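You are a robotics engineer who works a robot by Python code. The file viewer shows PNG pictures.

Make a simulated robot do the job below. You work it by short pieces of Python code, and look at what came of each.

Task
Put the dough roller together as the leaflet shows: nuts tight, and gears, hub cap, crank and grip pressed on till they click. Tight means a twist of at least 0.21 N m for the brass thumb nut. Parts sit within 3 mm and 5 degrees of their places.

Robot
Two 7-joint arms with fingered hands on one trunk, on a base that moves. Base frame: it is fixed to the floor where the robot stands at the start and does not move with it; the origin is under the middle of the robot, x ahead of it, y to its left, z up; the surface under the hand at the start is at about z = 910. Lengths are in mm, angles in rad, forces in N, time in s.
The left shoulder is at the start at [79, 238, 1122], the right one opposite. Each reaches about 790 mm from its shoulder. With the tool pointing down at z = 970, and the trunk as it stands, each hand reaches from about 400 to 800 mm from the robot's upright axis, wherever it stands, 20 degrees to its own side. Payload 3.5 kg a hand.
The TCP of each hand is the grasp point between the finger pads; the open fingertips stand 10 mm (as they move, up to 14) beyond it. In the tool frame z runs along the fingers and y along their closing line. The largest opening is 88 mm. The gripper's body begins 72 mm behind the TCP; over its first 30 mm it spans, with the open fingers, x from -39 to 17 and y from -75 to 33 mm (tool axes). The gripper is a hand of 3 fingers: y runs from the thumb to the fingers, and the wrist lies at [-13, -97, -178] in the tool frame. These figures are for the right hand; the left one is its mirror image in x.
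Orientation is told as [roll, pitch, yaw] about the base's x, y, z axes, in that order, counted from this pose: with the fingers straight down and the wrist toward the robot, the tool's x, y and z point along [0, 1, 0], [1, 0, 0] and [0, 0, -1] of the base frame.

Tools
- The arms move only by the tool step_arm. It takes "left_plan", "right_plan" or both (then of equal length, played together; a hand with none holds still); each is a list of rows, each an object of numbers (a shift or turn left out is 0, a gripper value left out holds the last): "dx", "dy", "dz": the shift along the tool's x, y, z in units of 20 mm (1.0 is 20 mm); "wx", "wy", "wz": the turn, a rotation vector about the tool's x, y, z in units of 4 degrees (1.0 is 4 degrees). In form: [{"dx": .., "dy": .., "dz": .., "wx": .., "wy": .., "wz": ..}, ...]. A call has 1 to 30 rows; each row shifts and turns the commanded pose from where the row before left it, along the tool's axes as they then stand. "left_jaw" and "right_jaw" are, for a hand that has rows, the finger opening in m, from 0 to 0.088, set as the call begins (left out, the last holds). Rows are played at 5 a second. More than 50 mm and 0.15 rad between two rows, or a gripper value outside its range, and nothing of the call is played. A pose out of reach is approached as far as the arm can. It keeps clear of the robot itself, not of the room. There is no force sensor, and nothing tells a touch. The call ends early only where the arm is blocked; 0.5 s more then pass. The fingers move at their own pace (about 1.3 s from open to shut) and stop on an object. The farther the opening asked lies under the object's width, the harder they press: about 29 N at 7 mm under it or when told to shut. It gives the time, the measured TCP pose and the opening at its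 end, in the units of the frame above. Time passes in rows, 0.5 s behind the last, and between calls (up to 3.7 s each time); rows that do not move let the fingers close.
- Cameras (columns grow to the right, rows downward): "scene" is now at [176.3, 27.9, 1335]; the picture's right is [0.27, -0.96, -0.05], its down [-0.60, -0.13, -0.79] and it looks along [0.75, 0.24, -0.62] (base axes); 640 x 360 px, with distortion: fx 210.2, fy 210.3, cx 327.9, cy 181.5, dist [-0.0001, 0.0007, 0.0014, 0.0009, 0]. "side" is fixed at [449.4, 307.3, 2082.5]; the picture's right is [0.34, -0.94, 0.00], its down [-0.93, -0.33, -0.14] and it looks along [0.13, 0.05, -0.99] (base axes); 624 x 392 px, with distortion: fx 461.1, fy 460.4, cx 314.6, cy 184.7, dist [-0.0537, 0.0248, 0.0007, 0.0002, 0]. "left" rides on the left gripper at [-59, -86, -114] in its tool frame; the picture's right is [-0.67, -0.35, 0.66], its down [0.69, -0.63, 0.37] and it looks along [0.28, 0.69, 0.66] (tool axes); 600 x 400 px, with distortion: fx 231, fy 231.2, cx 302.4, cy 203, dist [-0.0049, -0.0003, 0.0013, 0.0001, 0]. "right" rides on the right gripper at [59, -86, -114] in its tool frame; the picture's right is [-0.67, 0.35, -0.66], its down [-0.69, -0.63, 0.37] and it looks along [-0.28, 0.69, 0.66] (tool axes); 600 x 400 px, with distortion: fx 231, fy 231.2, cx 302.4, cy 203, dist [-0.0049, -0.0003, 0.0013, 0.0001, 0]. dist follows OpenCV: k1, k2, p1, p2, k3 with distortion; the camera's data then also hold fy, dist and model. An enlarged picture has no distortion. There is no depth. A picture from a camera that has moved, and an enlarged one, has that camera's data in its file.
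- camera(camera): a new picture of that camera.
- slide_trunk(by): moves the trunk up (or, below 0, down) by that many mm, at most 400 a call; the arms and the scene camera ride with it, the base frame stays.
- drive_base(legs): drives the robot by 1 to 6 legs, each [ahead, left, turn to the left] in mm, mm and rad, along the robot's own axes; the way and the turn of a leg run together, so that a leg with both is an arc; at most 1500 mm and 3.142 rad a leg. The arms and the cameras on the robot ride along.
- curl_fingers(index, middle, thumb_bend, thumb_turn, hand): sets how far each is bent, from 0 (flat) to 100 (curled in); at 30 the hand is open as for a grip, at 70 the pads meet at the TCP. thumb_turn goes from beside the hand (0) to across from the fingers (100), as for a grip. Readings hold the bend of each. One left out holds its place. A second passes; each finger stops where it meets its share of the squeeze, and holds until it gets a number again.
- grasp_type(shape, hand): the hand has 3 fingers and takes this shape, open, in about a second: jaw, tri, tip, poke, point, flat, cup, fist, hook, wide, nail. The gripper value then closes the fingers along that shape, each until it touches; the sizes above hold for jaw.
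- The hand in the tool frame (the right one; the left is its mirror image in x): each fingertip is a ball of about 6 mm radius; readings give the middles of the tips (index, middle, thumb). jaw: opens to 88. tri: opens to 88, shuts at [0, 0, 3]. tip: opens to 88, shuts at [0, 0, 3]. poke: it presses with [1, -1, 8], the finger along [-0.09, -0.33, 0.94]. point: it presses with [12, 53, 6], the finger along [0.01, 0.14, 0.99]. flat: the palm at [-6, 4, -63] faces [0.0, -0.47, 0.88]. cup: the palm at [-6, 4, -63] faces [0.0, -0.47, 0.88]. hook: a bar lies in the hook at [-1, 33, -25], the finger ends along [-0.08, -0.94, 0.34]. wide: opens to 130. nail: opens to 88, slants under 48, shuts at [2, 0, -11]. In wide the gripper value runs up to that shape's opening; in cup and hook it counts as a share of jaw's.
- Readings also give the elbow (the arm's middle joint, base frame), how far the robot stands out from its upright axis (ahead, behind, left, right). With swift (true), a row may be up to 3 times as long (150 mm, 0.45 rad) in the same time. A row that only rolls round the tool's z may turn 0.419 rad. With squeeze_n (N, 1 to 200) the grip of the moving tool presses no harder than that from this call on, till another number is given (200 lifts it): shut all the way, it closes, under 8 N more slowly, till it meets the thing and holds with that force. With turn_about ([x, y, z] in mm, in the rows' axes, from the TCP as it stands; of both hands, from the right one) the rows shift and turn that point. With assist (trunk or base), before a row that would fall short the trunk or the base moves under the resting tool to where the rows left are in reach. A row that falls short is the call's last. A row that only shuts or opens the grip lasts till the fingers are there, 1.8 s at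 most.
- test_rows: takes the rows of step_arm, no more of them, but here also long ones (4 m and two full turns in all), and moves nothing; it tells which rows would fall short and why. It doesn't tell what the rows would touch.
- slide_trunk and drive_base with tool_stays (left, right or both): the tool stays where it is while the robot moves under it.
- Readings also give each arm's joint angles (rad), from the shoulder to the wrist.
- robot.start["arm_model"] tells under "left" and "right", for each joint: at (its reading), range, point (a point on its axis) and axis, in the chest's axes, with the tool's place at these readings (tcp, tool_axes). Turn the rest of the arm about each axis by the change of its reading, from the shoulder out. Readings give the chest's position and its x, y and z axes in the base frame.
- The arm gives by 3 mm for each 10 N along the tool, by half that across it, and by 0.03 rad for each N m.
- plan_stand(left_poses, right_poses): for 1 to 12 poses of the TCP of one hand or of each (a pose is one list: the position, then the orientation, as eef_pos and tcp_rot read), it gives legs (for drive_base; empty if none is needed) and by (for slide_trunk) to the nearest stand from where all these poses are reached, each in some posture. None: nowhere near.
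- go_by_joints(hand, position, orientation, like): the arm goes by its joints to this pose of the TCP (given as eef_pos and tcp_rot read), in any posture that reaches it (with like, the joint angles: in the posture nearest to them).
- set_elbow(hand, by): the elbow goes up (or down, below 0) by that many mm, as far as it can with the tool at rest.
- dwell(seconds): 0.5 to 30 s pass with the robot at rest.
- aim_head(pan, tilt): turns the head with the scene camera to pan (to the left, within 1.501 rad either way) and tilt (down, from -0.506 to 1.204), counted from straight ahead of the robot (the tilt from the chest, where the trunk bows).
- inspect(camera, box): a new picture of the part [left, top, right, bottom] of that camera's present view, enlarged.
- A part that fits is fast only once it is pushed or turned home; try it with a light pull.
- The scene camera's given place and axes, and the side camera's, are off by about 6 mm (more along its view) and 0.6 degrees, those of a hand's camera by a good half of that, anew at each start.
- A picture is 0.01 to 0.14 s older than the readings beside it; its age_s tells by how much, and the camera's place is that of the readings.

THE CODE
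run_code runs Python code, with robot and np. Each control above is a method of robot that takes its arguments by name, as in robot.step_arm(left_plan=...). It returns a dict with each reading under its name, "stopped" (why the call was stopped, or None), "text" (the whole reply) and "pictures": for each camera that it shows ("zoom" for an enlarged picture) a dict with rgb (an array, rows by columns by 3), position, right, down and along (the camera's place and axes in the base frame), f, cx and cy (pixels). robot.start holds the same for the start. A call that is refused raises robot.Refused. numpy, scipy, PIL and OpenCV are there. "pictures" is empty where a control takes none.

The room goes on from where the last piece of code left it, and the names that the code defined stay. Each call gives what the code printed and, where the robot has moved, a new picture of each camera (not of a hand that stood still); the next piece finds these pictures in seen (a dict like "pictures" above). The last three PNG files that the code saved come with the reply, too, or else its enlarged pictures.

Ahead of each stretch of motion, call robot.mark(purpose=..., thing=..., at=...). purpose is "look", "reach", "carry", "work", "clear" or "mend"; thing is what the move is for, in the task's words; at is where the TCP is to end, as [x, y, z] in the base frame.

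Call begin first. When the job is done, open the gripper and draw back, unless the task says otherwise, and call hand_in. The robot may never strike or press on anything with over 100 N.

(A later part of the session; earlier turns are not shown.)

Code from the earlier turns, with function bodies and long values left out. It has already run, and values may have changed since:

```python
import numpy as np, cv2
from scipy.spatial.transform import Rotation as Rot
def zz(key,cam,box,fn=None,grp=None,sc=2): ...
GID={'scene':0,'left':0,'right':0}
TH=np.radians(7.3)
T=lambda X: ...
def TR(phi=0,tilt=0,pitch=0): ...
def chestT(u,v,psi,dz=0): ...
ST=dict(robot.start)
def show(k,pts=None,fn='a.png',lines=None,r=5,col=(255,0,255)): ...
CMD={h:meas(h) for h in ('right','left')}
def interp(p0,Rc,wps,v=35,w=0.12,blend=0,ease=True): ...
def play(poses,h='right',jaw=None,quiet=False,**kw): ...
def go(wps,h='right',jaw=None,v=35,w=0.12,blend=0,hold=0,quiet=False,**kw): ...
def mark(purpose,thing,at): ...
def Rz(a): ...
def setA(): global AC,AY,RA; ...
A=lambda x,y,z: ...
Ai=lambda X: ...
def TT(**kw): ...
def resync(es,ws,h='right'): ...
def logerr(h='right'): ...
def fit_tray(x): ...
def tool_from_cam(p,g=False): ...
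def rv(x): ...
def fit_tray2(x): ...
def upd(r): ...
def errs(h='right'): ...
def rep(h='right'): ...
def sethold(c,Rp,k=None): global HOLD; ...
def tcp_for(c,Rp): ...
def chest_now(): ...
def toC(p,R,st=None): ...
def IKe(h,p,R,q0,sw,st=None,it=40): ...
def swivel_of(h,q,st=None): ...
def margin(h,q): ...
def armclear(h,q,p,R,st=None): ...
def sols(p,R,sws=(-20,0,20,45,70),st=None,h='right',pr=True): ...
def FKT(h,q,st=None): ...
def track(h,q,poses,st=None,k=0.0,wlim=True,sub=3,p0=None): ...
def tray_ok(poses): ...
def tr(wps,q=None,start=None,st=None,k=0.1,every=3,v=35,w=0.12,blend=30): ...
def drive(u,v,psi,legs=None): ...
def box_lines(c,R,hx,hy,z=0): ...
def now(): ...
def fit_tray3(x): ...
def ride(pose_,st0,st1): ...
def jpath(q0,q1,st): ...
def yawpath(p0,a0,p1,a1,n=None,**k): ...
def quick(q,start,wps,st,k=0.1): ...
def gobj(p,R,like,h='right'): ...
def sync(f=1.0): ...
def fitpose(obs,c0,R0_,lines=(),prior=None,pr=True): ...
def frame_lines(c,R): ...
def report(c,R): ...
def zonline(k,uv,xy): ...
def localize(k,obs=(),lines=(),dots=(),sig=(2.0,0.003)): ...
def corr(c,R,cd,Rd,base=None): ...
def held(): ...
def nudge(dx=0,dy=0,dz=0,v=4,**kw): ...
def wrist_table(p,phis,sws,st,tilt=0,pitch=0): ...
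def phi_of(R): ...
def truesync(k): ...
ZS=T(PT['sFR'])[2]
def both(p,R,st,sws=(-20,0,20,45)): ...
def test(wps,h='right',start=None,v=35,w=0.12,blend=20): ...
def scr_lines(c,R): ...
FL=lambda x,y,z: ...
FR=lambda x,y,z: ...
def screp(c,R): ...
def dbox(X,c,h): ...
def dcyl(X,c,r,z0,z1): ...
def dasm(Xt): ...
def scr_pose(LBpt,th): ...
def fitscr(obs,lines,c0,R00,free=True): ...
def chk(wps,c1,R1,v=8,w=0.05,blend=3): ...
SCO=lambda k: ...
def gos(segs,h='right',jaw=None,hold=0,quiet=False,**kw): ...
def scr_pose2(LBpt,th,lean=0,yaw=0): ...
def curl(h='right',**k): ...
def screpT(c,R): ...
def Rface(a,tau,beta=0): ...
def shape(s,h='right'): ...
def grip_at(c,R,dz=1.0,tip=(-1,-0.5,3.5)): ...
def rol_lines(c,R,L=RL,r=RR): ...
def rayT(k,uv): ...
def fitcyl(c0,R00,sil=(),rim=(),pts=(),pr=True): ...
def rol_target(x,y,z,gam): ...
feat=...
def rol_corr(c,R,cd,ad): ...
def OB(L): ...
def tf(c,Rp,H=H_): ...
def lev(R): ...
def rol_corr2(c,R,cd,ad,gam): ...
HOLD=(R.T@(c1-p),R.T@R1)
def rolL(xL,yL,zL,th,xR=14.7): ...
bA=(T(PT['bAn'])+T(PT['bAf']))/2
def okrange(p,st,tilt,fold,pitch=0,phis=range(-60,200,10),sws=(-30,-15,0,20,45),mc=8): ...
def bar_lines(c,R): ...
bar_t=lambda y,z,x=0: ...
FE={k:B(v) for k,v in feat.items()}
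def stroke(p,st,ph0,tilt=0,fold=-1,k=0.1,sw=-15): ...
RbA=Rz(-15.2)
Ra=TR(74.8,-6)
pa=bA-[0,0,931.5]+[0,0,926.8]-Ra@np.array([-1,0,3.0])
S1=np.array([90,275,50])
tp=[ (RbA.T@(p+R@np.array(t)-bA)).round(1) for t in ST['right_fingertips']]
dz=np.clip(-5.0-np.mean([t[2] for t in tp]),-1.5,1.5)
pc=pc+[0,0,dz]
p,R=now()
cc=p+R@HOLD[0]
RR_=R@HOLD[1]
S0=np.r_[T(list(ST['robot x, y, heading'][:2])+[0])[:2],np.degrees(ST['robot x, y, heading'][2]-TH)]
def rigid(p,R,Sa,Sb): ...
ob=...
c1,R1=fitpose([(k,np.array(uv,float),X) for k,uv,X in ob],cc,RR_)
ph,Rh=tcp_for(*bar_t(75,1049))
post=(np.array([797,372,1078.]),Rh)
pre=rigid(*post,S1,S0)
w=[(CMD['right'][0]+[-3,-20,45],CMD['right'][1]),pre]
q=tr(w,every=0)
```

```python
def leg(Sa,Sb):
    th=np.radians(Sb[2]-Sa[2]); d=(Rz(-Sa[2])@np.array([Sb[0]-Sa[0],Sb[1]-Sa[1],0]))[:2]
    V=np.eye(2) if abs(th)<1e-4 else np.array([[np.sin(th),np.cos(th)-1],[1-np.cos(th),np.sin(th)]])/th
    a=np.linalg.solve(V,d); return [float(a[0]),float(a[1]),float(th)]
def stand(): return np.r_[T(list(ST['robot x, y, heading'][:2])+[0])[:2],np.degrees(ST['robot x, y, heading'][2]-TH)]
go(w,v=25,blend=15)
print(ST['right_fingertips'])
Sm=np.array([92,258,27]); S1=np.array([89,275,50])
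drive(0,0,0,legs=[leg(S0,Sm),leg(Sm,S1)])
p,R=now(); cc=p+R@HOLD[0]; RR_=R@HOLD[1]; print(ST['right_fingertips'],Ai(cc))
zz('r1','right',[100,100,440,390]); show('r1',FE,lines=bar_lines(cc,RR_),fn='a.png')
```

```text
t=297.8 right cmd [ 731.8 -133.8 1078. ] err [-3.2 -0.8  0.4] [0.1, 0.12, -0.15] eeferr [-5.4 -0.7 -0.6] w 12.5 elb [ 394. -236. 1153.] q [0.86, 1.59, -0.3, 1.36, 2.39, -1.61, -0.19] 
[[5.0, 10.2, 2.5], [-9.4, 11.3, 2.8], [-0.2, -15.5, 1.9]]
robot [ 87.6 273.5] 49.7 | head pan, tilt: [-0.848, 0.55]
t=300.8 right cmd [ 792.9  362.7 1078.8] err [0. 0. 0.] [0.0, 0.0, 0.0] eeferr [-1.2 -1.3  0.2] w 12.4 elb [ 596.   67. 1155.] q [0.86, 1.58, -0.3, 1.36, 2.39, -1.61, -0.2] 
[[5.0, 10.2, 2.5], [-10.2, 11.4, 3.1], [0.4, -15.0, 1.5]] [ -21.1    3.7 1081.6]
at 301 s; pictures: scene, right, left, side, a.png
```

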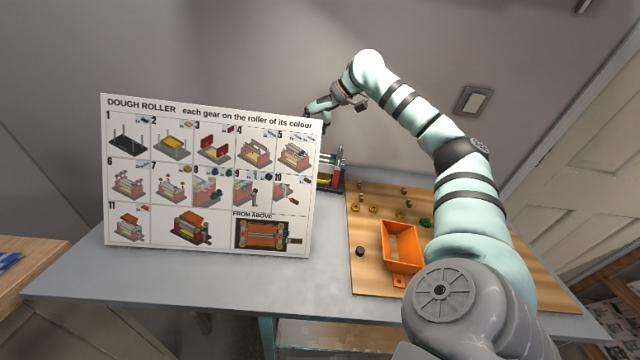

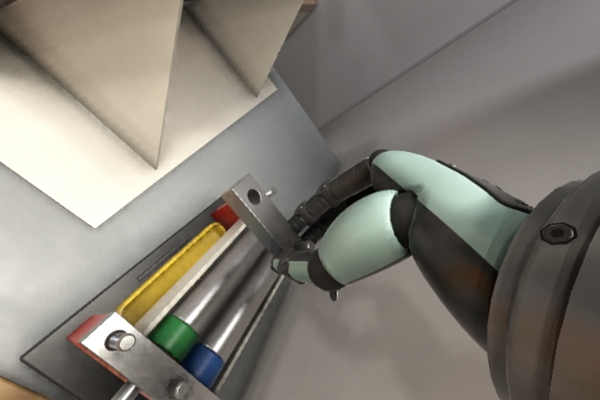

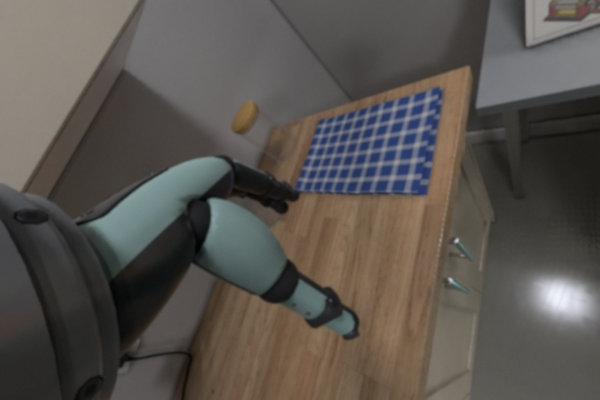

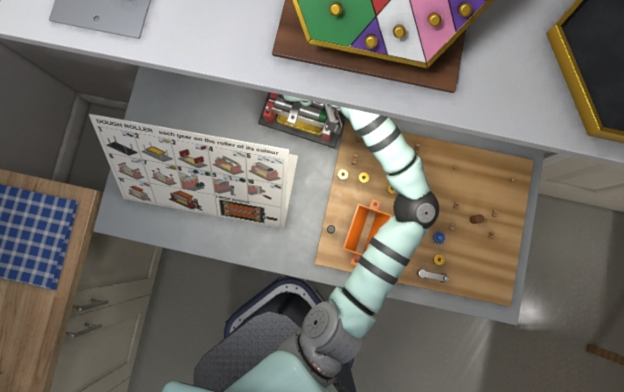

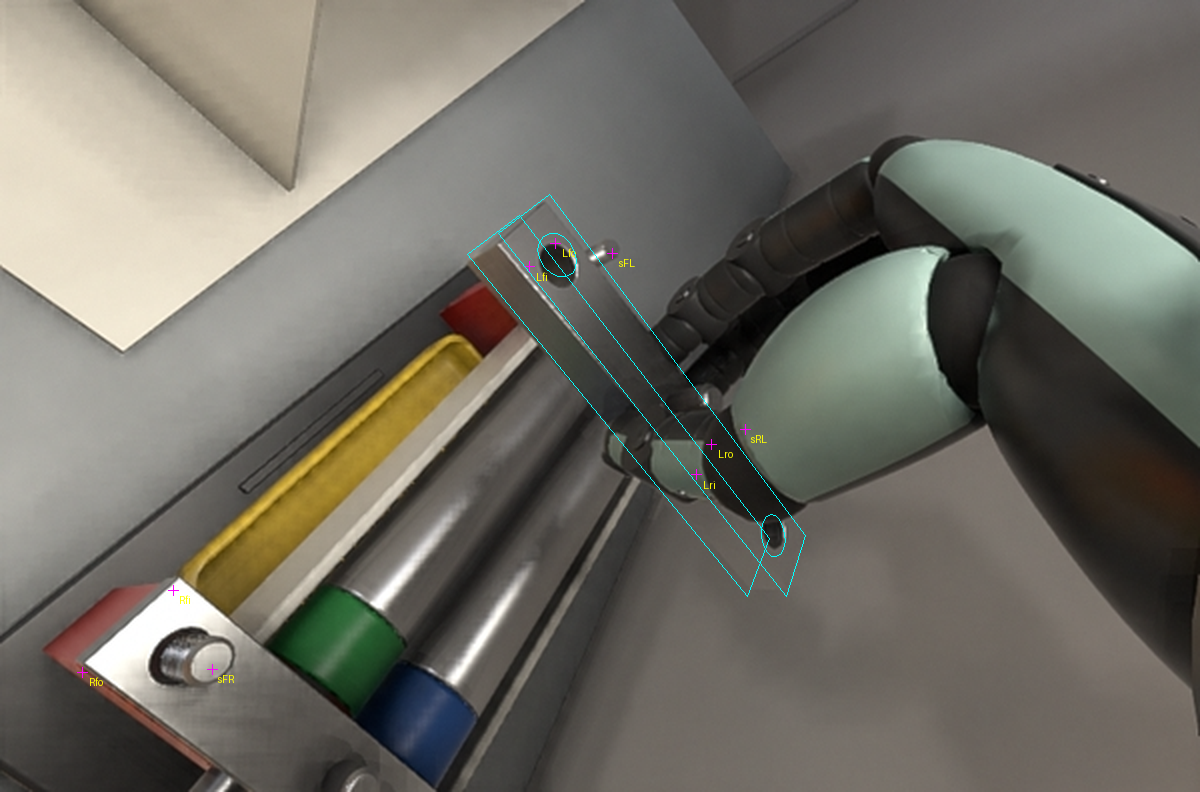

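```python
ph,Rh=tcp_for(*bar_t(75,1050))
go([(ph+[0,-12,14],Rh),(ph,Rh)],v=22,blend=8,hold=1)
p,R=now(); cc=p+R@HOLD[0]; RR_=R@HOLD[1]; print(ST['right_fingertips'],Ai(cc))
zz('r1a','right',[170,140,310,270]); show('r1a',FE,fn='a.png')
zz('r1b','right',[230,230,370,340]); show('r1b',FE,fn='b.png')
zz('d1','side',[250,80,320,130]); show('d1',FE,lines=bar_lines(cc,RR_),fn='c.png')
```

```text
t=302.2 right cmd [ 821.3  431.3 1047.2] err [ 0.8 -0.   0.6] [0.29, 0.04, 0.0] eeferr [-1.9 -0.3  1. ] w 12.5 elb [ 622.  141. 1123.] q [1.11, 1.32, -0.42, 1.15, 2.19, -1.66, -0.21] 
[[6.8, 9.9, 3.2], [-9.2, 11.7, 2.9], [-1.5, -14.3, 2.3]] [   0.8   75.  1050.6]
at 302 s; pictures: scene, right, side, a.png, b.png, c.png
```

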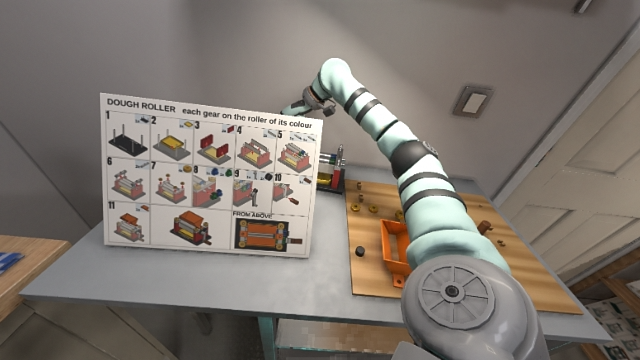

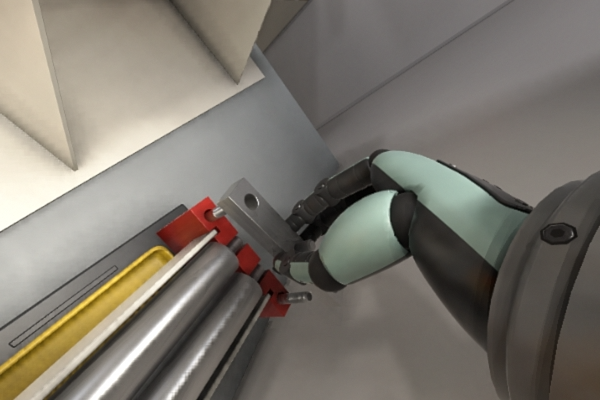

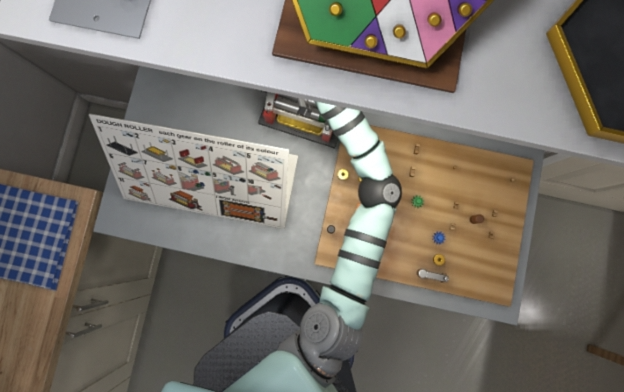

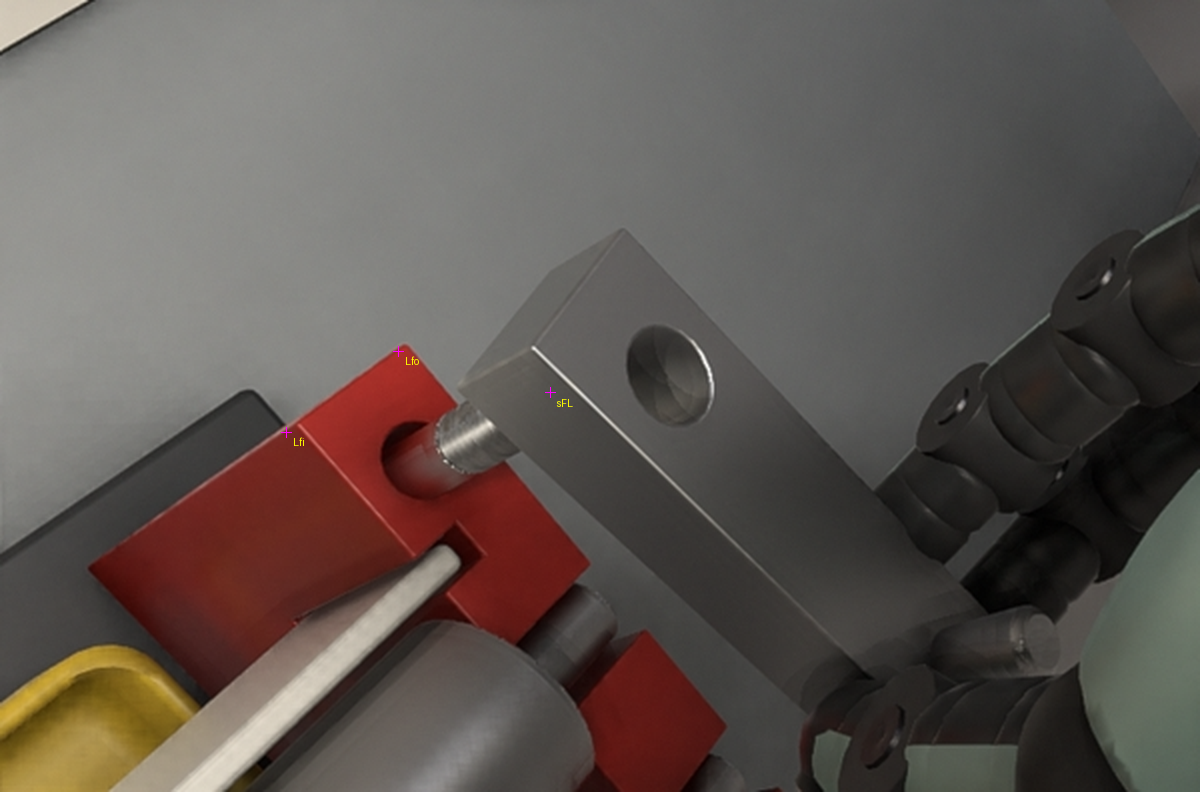

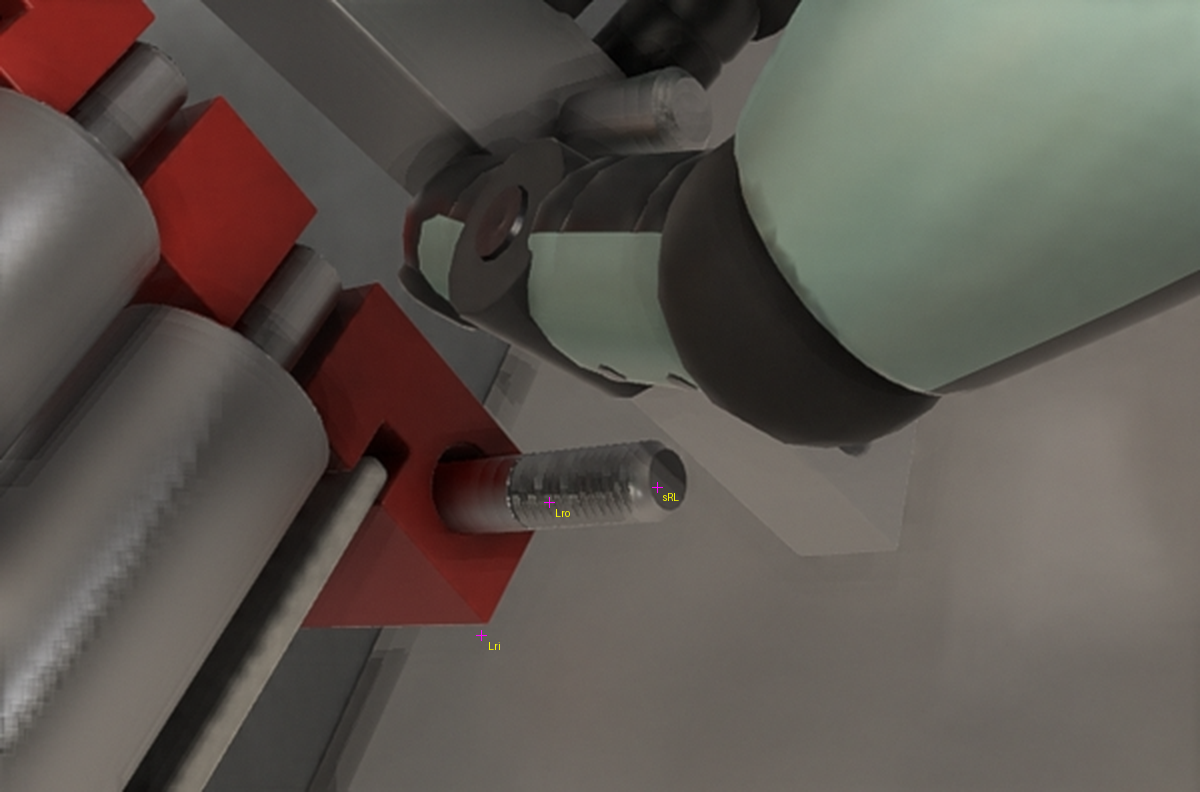

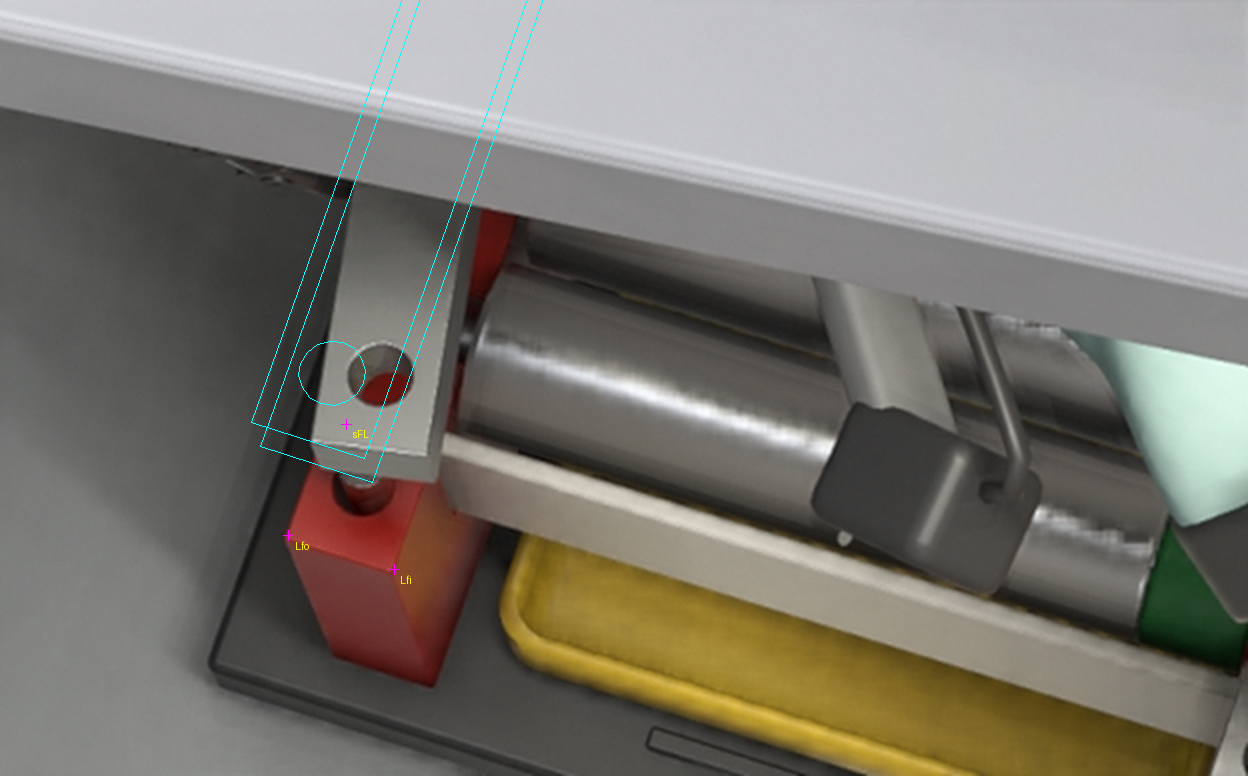

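```python
obs=OB([('r1a',(405,344),feat['Lfo']),('r1a',(299,426),feat['Lfi']),('r1a',(88,569),FL(-55.5,-8.8,-70)),('r1a',(590,564),FL(-20.05,8.8,0)),('r1a',(645,630),FL(-8.75,8.8,0)),('r1a',(727,727),FL(8.75,8.8,0)),
('r1a',(457,443),A(-44,75,ZS-20)),('r1b',(522,492),A(44,75,ZS-20)),('r1b',(668,479),feat['sRL']),('r1b',(490,623),feat['Lri']),('r1b',(377,282),FL(20.05,8.8,0))])
localize('r1a',obs=obs,dots=[('d1',np.array([845.,539]))])
ob=[('r1a',(624,229),(-55,9,0)),('r1a',(534,346),(-55,-9,0)),('r1a',(459,388),(-55,-9,-12)),('r1a',(671,375),(-44,0,0)),('r1b',(897,549),(55,-9,0)),('r1b',(802,556),(55,-9,-12)),('r1a',(1041,641),(0,0,10)),
('d1',(381,374),(-44,0,0)),('d1',(311,440),(-55,9,0)),('d1',(427,456),(-55,-9,0)),('d1',(438,484),(-55,-9,-12))]
c1,R1=fitpose([(k,np.array(uv,float),X) for k,uv,X in ob],cc,Rz(9)@RR_)
print(Ai(c1),Ai(c1+R1@[-44,0,-12]),Ai(c1+R1@[44,0,-12]),np.degrees(Rot.from_matrix(RA.T@R1).as_rotvec()).round(2))
sethold(c1,R1,'r1a'); print(HOLD[0])
```

```text
loc [-0.6 -0.5 -0.1] [-0.19, -0.12, -0.13] res [ 1.  1. -4.  0. -3.  1.  1.  1.  1.  0.  0.  0.  7. -2.  6. -3. -6. -1. -3.  2.  1.  1. -0. -1.]
fit [ 825.1  427.7 1050.2] [-2.93, 1.81, 1.05] sd [0.05, 0.07, 0.1, 0.32, 0.08, 0.06] res [ 5. -4.  0.  1. -3.  4. -2. -6.  4. -0. -1.  0. -9.  0.  0.  1. -0. -3.  2. -4.  1. -5.]
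[   1.8   75.3 1050.2] [ -41.8   67.1 1039.8] [  44.8   82.4 1036.6] [-2.7  1.8 10. ]
[-3.4 -2.5 -2.3]
at 302 s; pictures: none, as the robot has not moved
```

```python
wa=corr(c1,R1,A(0,75,1043),RA)
go([wa],v=4,w=0.07)
p,R=now(); cc=p+R@HOLD[0]; RR_=R@HOLD[1]; print(ST['right_fingertips'],Ai(cc))
zz('r1a','right',[170,140,310,270]); show('r1a',FE,lines=bar_lines(cc,RR_),fn='a.png')
zz('r1b','right',[230,230,370,340]); show('r1b',FE,lines=bar_lines(cc,RR_),fn='b.png')
zz('d1','side',[250,80,320,130]); show('d1',FE,lines=bar_lines(cc,RR_),fn='c.png')
```

```text
t=303.4 right cmd [ 820.3  431.9 1040.1] err [ 0.9 -0.7 -0. ] [0.09, 0.08, -0.16] eeferr [-0.1 -0.5  0.1] w 12.6 elb [ 612.  117. 1122.] q [0.99, 1.39, -0.4, 1.32, 2.03, -1.44, -0.06] 
[[5.6, 10.3, 2.9], [-9.3, 11.4, 2.7], [0.5, -15.3, 2.1]] [   0.4   75.5 1042.6]
at 303 s; pictures: scene, right, side, a.png, b.png, c.png
```

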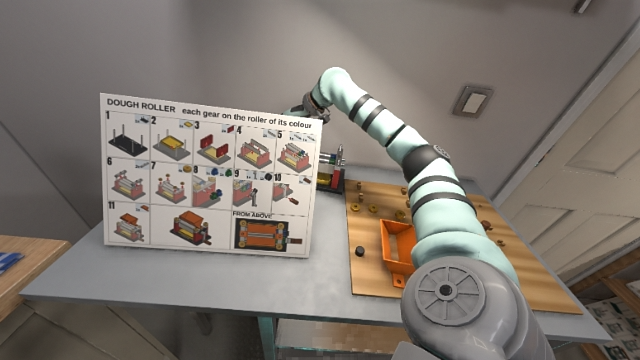

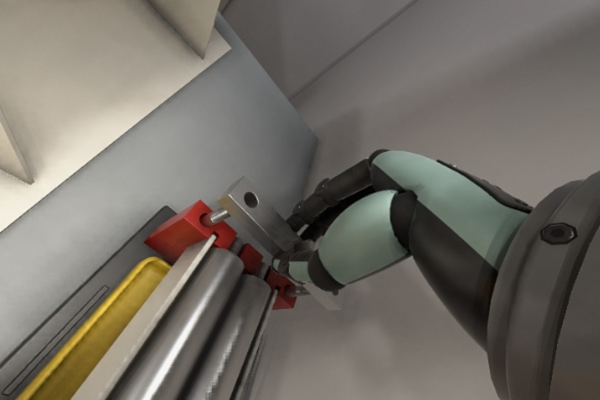

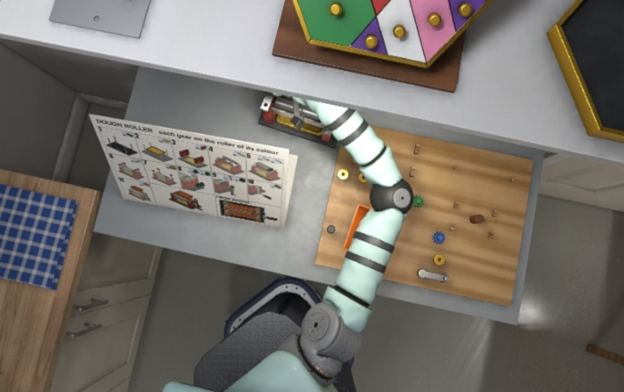

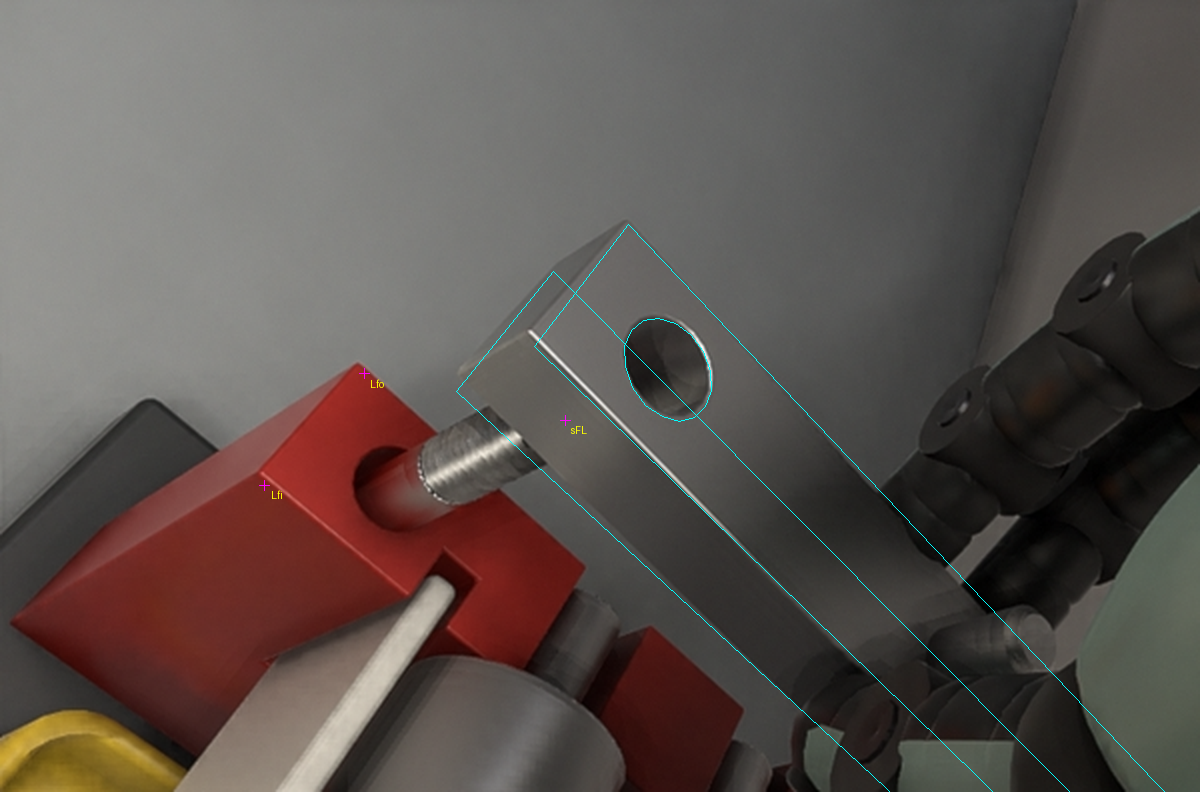

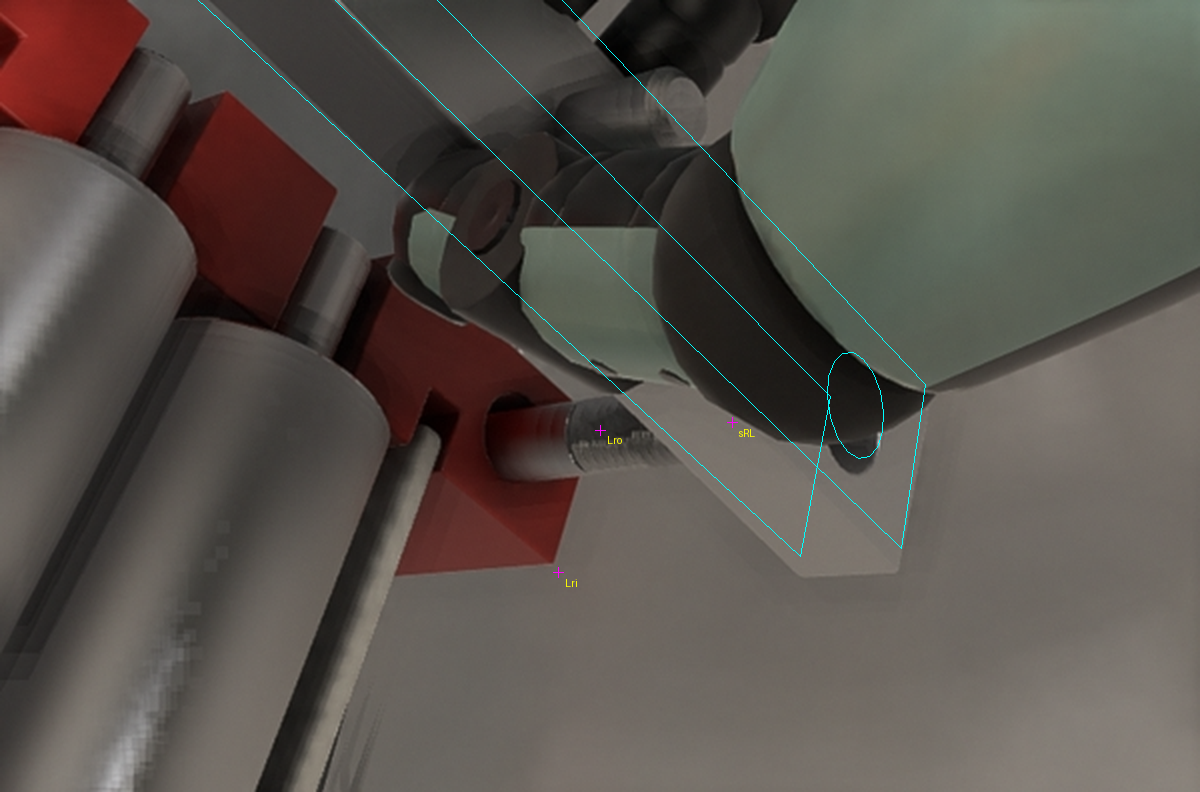

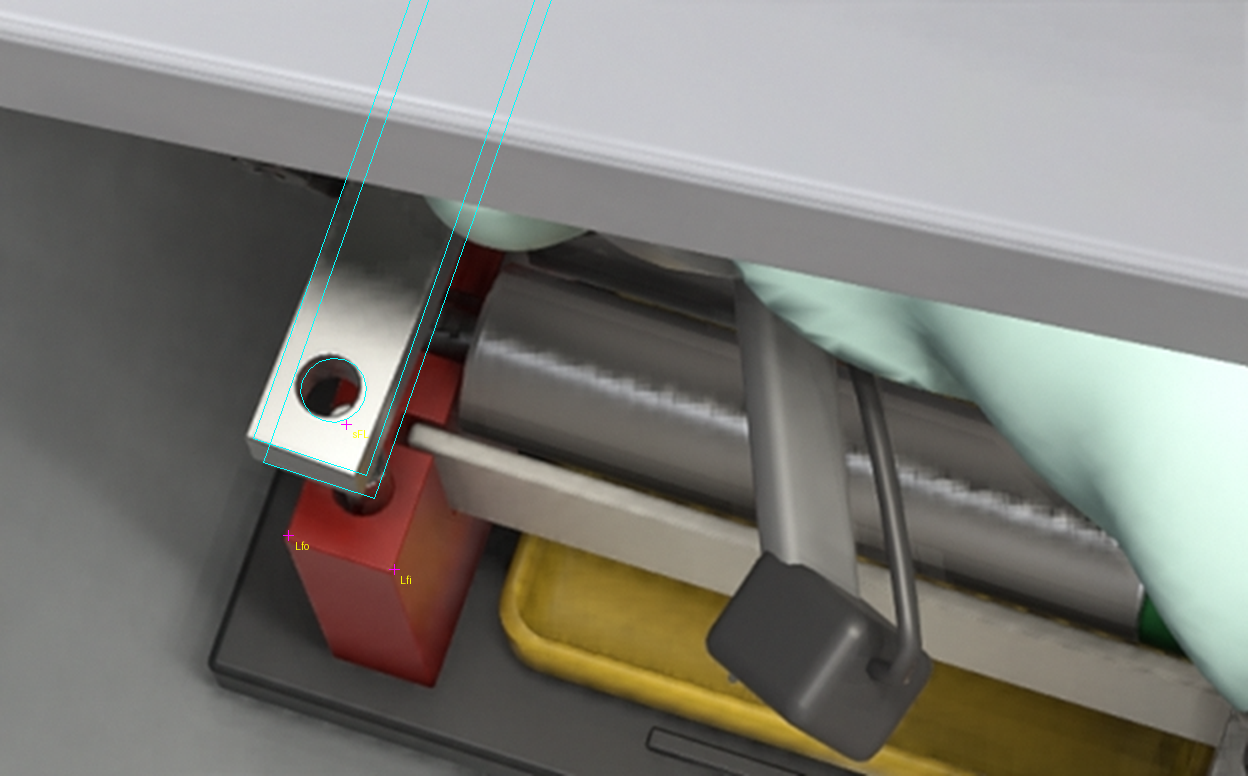

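```python
obs=OB([('r1a',(358,362),feat['Lfo']),('r1a',(261,473),feat['Lfi']),('r1a',(10,625),FL(-55.5,-8.8,-70)),('r1a',(586,568),FL(-20.05,8.8,0)),('r1a',(649,625),FL(-8.75,8.8,0)),('r1a',(743,709),FL(8.75,8.8,0)),
('r1a',(442,474),A(-44,75,ZS-20)),('r1b',(581,436),A(44,75,ZS-20)),('r1b',(554,563),feat['Lri'])])
localize('r1a',obs=obs,dots=[('d1',np.array([733.,678]))])
ob=[('r1a',(627,220),(-55,9,0)),('r1a',(529,329),(-55,-9,0)),('r1a',(458,373),(-55,-9,-12)),('r1a',(668,368),(-44,0,0)),('r1b',(897,571),(55,-9,0)),('r1b',(803,577),(55,-9,-12)),
('d1',(328,385),(-44,0,0)),('d1',(246,434),(-55,9,0)),('d1',(356,474),(-55,-9,0)),('d1',(368,497),(-55,-9,-12))]
c1,R1=fitpose([(k,np.array(uv,float),X) for k,uv,X in ob],cc,RR_)
print(Ai(c1),Ai(c1+R1@[-44,0,-12]),Ai(c1+R1@[44,0,-12]),np.degrees(Rot.from_matrix(RA.T@R1).as_rotvec()).round(2))
```

```text
loc [ 0.7 -0.1  0.5] [-0.2, -0.09, -0.05] res [ 0.  3. -3.  3. -2. -0. -0.  1.  1.  1.  1.  1.  5. -5.  0. -3. -2.  0.  0. -2.]
fit [ 824.2  427.3 1042.8] [0.08, -1.34, -2.49] sd [0.06, 0.07, 0.1, 0.37, 0.11, 0.06] res [ 3. -1.  1.  3. -3.  5. -3. -8.  3. -0. -4.  1.  0.  1.  1. -2.  1. -1. -2. -3.]
[   1.    74.8 1042.8] [ -42.7   76.7 1029.9] [  45.2   72.9 1031.7] [ 0.2 -1.1 -2.5]
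at 303 s; pictures: none, as the robot has not moved
```

```python
sethold(c1,R1,'r1a')
wa=corr(c1,R1,A(-0.1,75,1042),RA); wb=corr(c1,R1,A(-0.1,75,1033),RA)
play([wa,wa]+interp(*wa,[wb],v=3.2,ease=False))
p,R=now(); cc=p+R@HOLD[0]; RR_=R@HOLD[1]; print(ST['right_fingertips'],Ai(cc))
zz('r1a','right',[170,140,310,270]); show('r1a',FE,lines=bar_lines(cc,RR_),fn='a.png')
zz('r1b','right',[230,230,370,340]); show('r1b',FE,lines=bar_lines(cc,RR_),fn='b.png')
zz('d1','side',[250,80,320,130]); show('d1',FE,lines=bar_lines(cc,RR_),fn='c.png')
```

```text
t=304.7 right cmd [ 819.   432.1 1030.4] err [ 1.  -1.3  0.1] [-0.01, -0.12, -0.21] eeferr [-1.3 -1.9  1. ] w 12.6 elb [ 614.  116. 1117.] q [0.98, 1.37, -0.39, 1.3, 2.07, -1.46, -0.11] 
[[5.6, 10.3, 2.9], [-9.3, 11.4, 2.7], [0.4, -14.9, 1.9]] [  -0.9   74.7 1032.8]
at 305 s; pictures: scene, right, side, a.png, b.png, c.png
```

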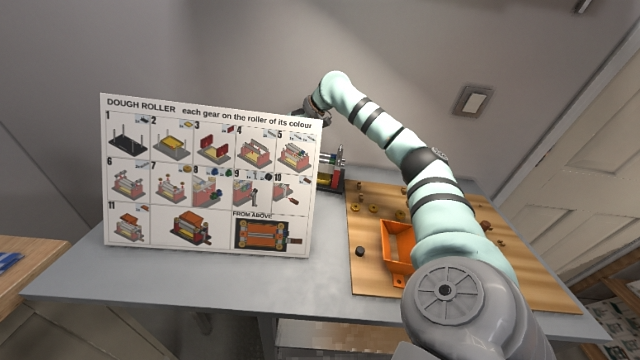

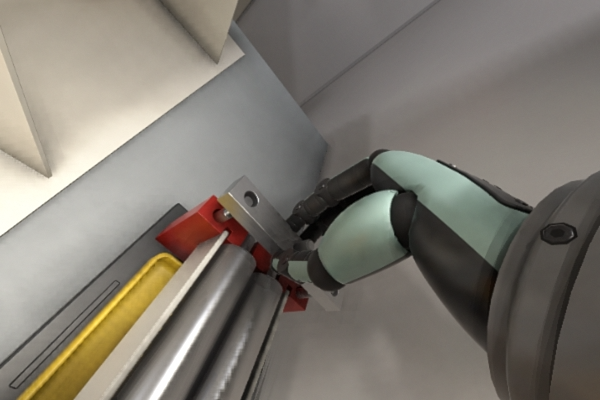

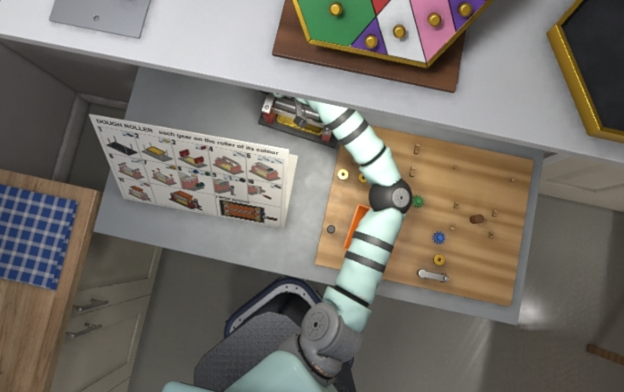

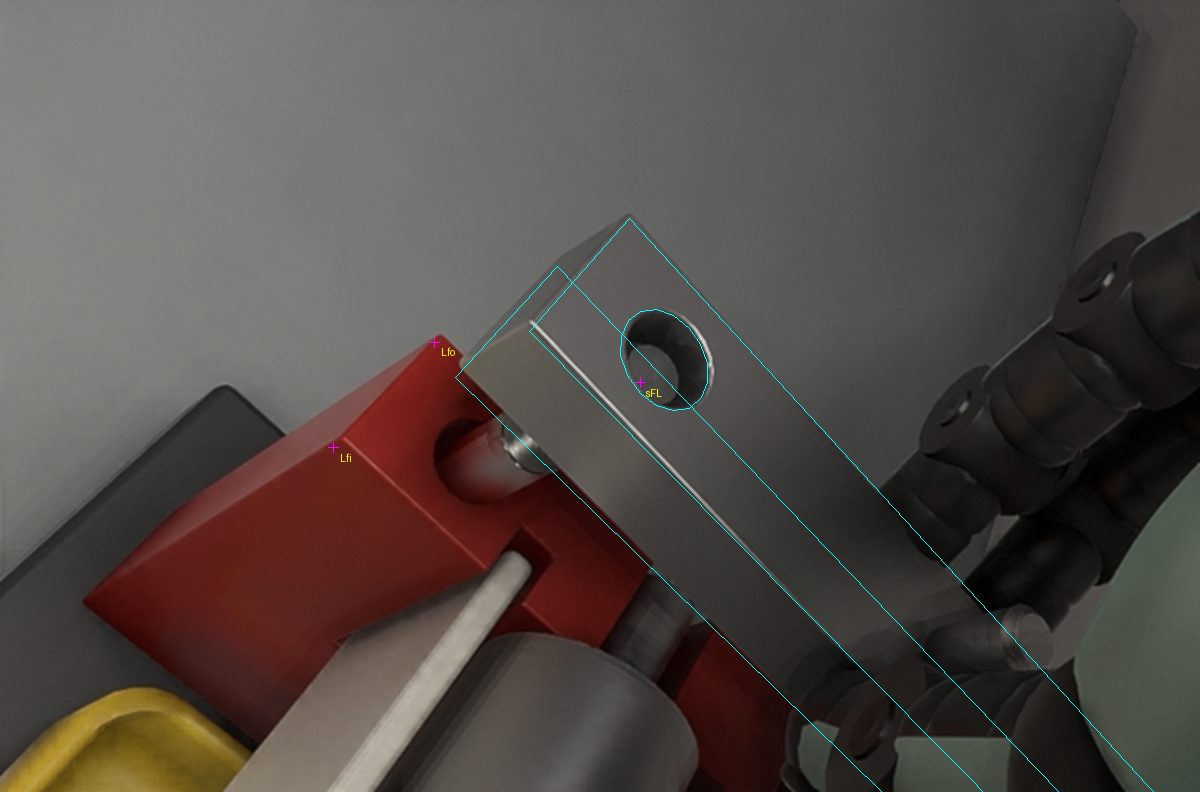

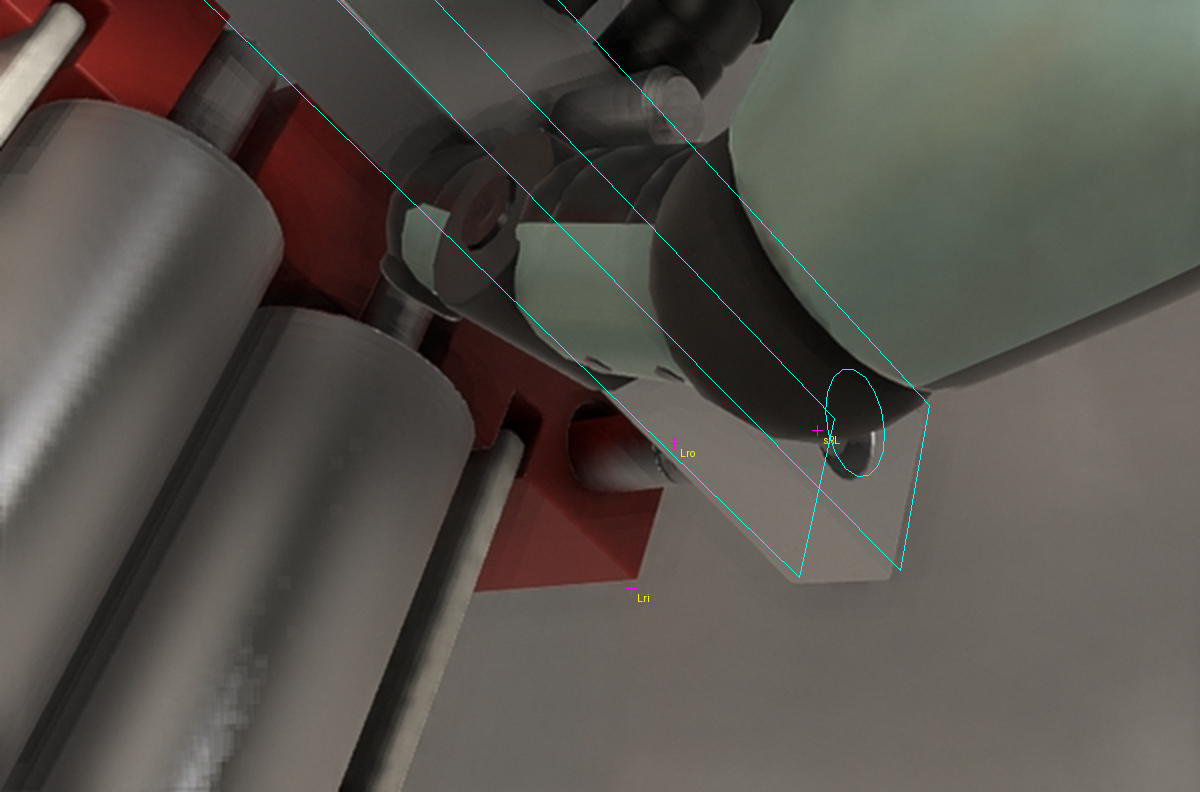

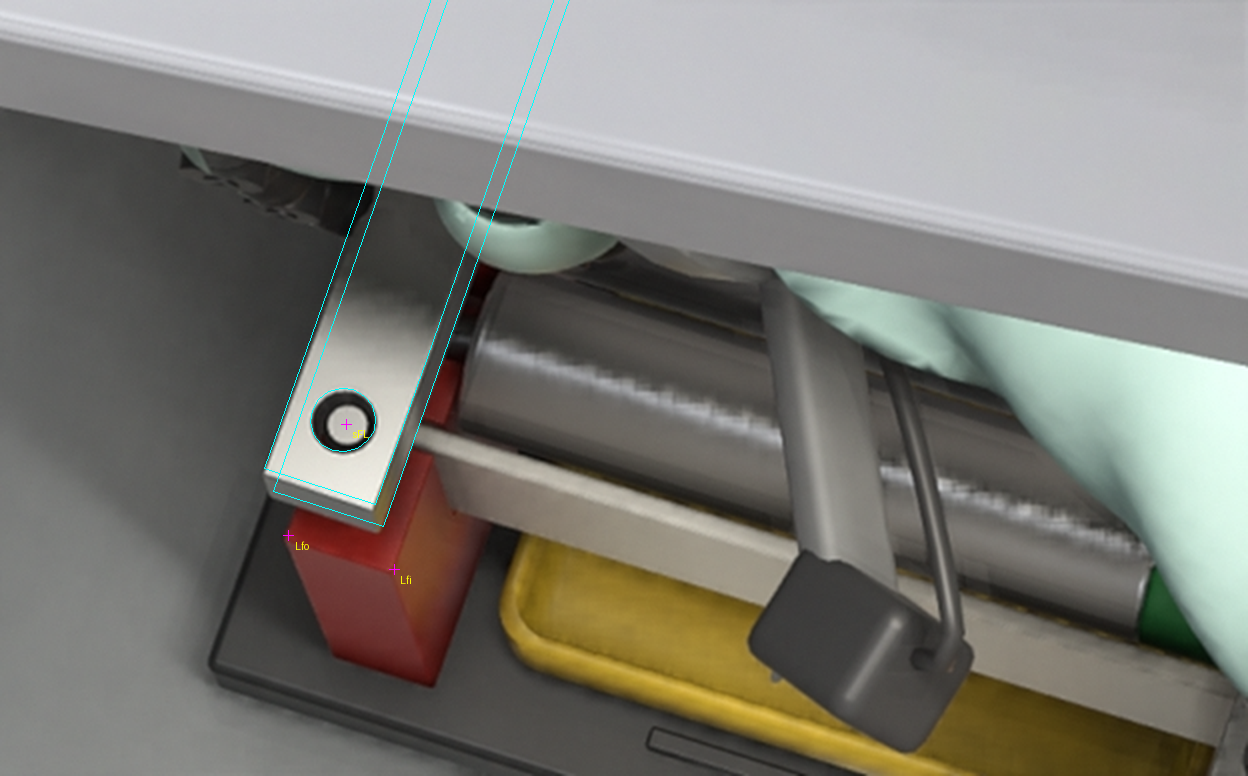

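```python
nudge(dz=-18,v=5)
mark('clear','steel bar',CMD['right'][0]+[0,0,45])
go([CMD['right']],jaw=30,hold=1)
zz('r1','right',[150,110,420,370]); show('r1',lines=bar_lines(*bar_t(75,1009.6)),fn='a.png')
zz('d1','side',[250,80,320,130]); show('d1',lines=bar_lines(*bar_t(75,1009.6)),fn='b.png')
zz('l1','scene',[148,160,240,212]); show('l1',fn='c.png')
```

```text
t=306.0 right cmd [ 819.   432.1 1012.4] err [ 3.  -1.4  0.2] [0.11, -0.05, -0.11] eeferr [-0.5 -1.1 -1. ] w 12.5 elb [ 616.  114. 1106.] q [0.94, 1.36, -0.39, 1.3, 2.05, -1.42, -0.14] 
t=307.6 right cmd [ 819.   432.1 1012.4] err [ 3.1 -1.6 -0.2] [0.13, -0.05, -0.13] eeferr [-0.5 -1.2 -1.4] w 28.3 elb [ 616.  114. 1106.] q [0.94, 1.36, -0.39, 1.3, 2.05, -1.42, -0.14]
at 308 s; pictures: scene, right, side, a.png, b.png, c.png
```

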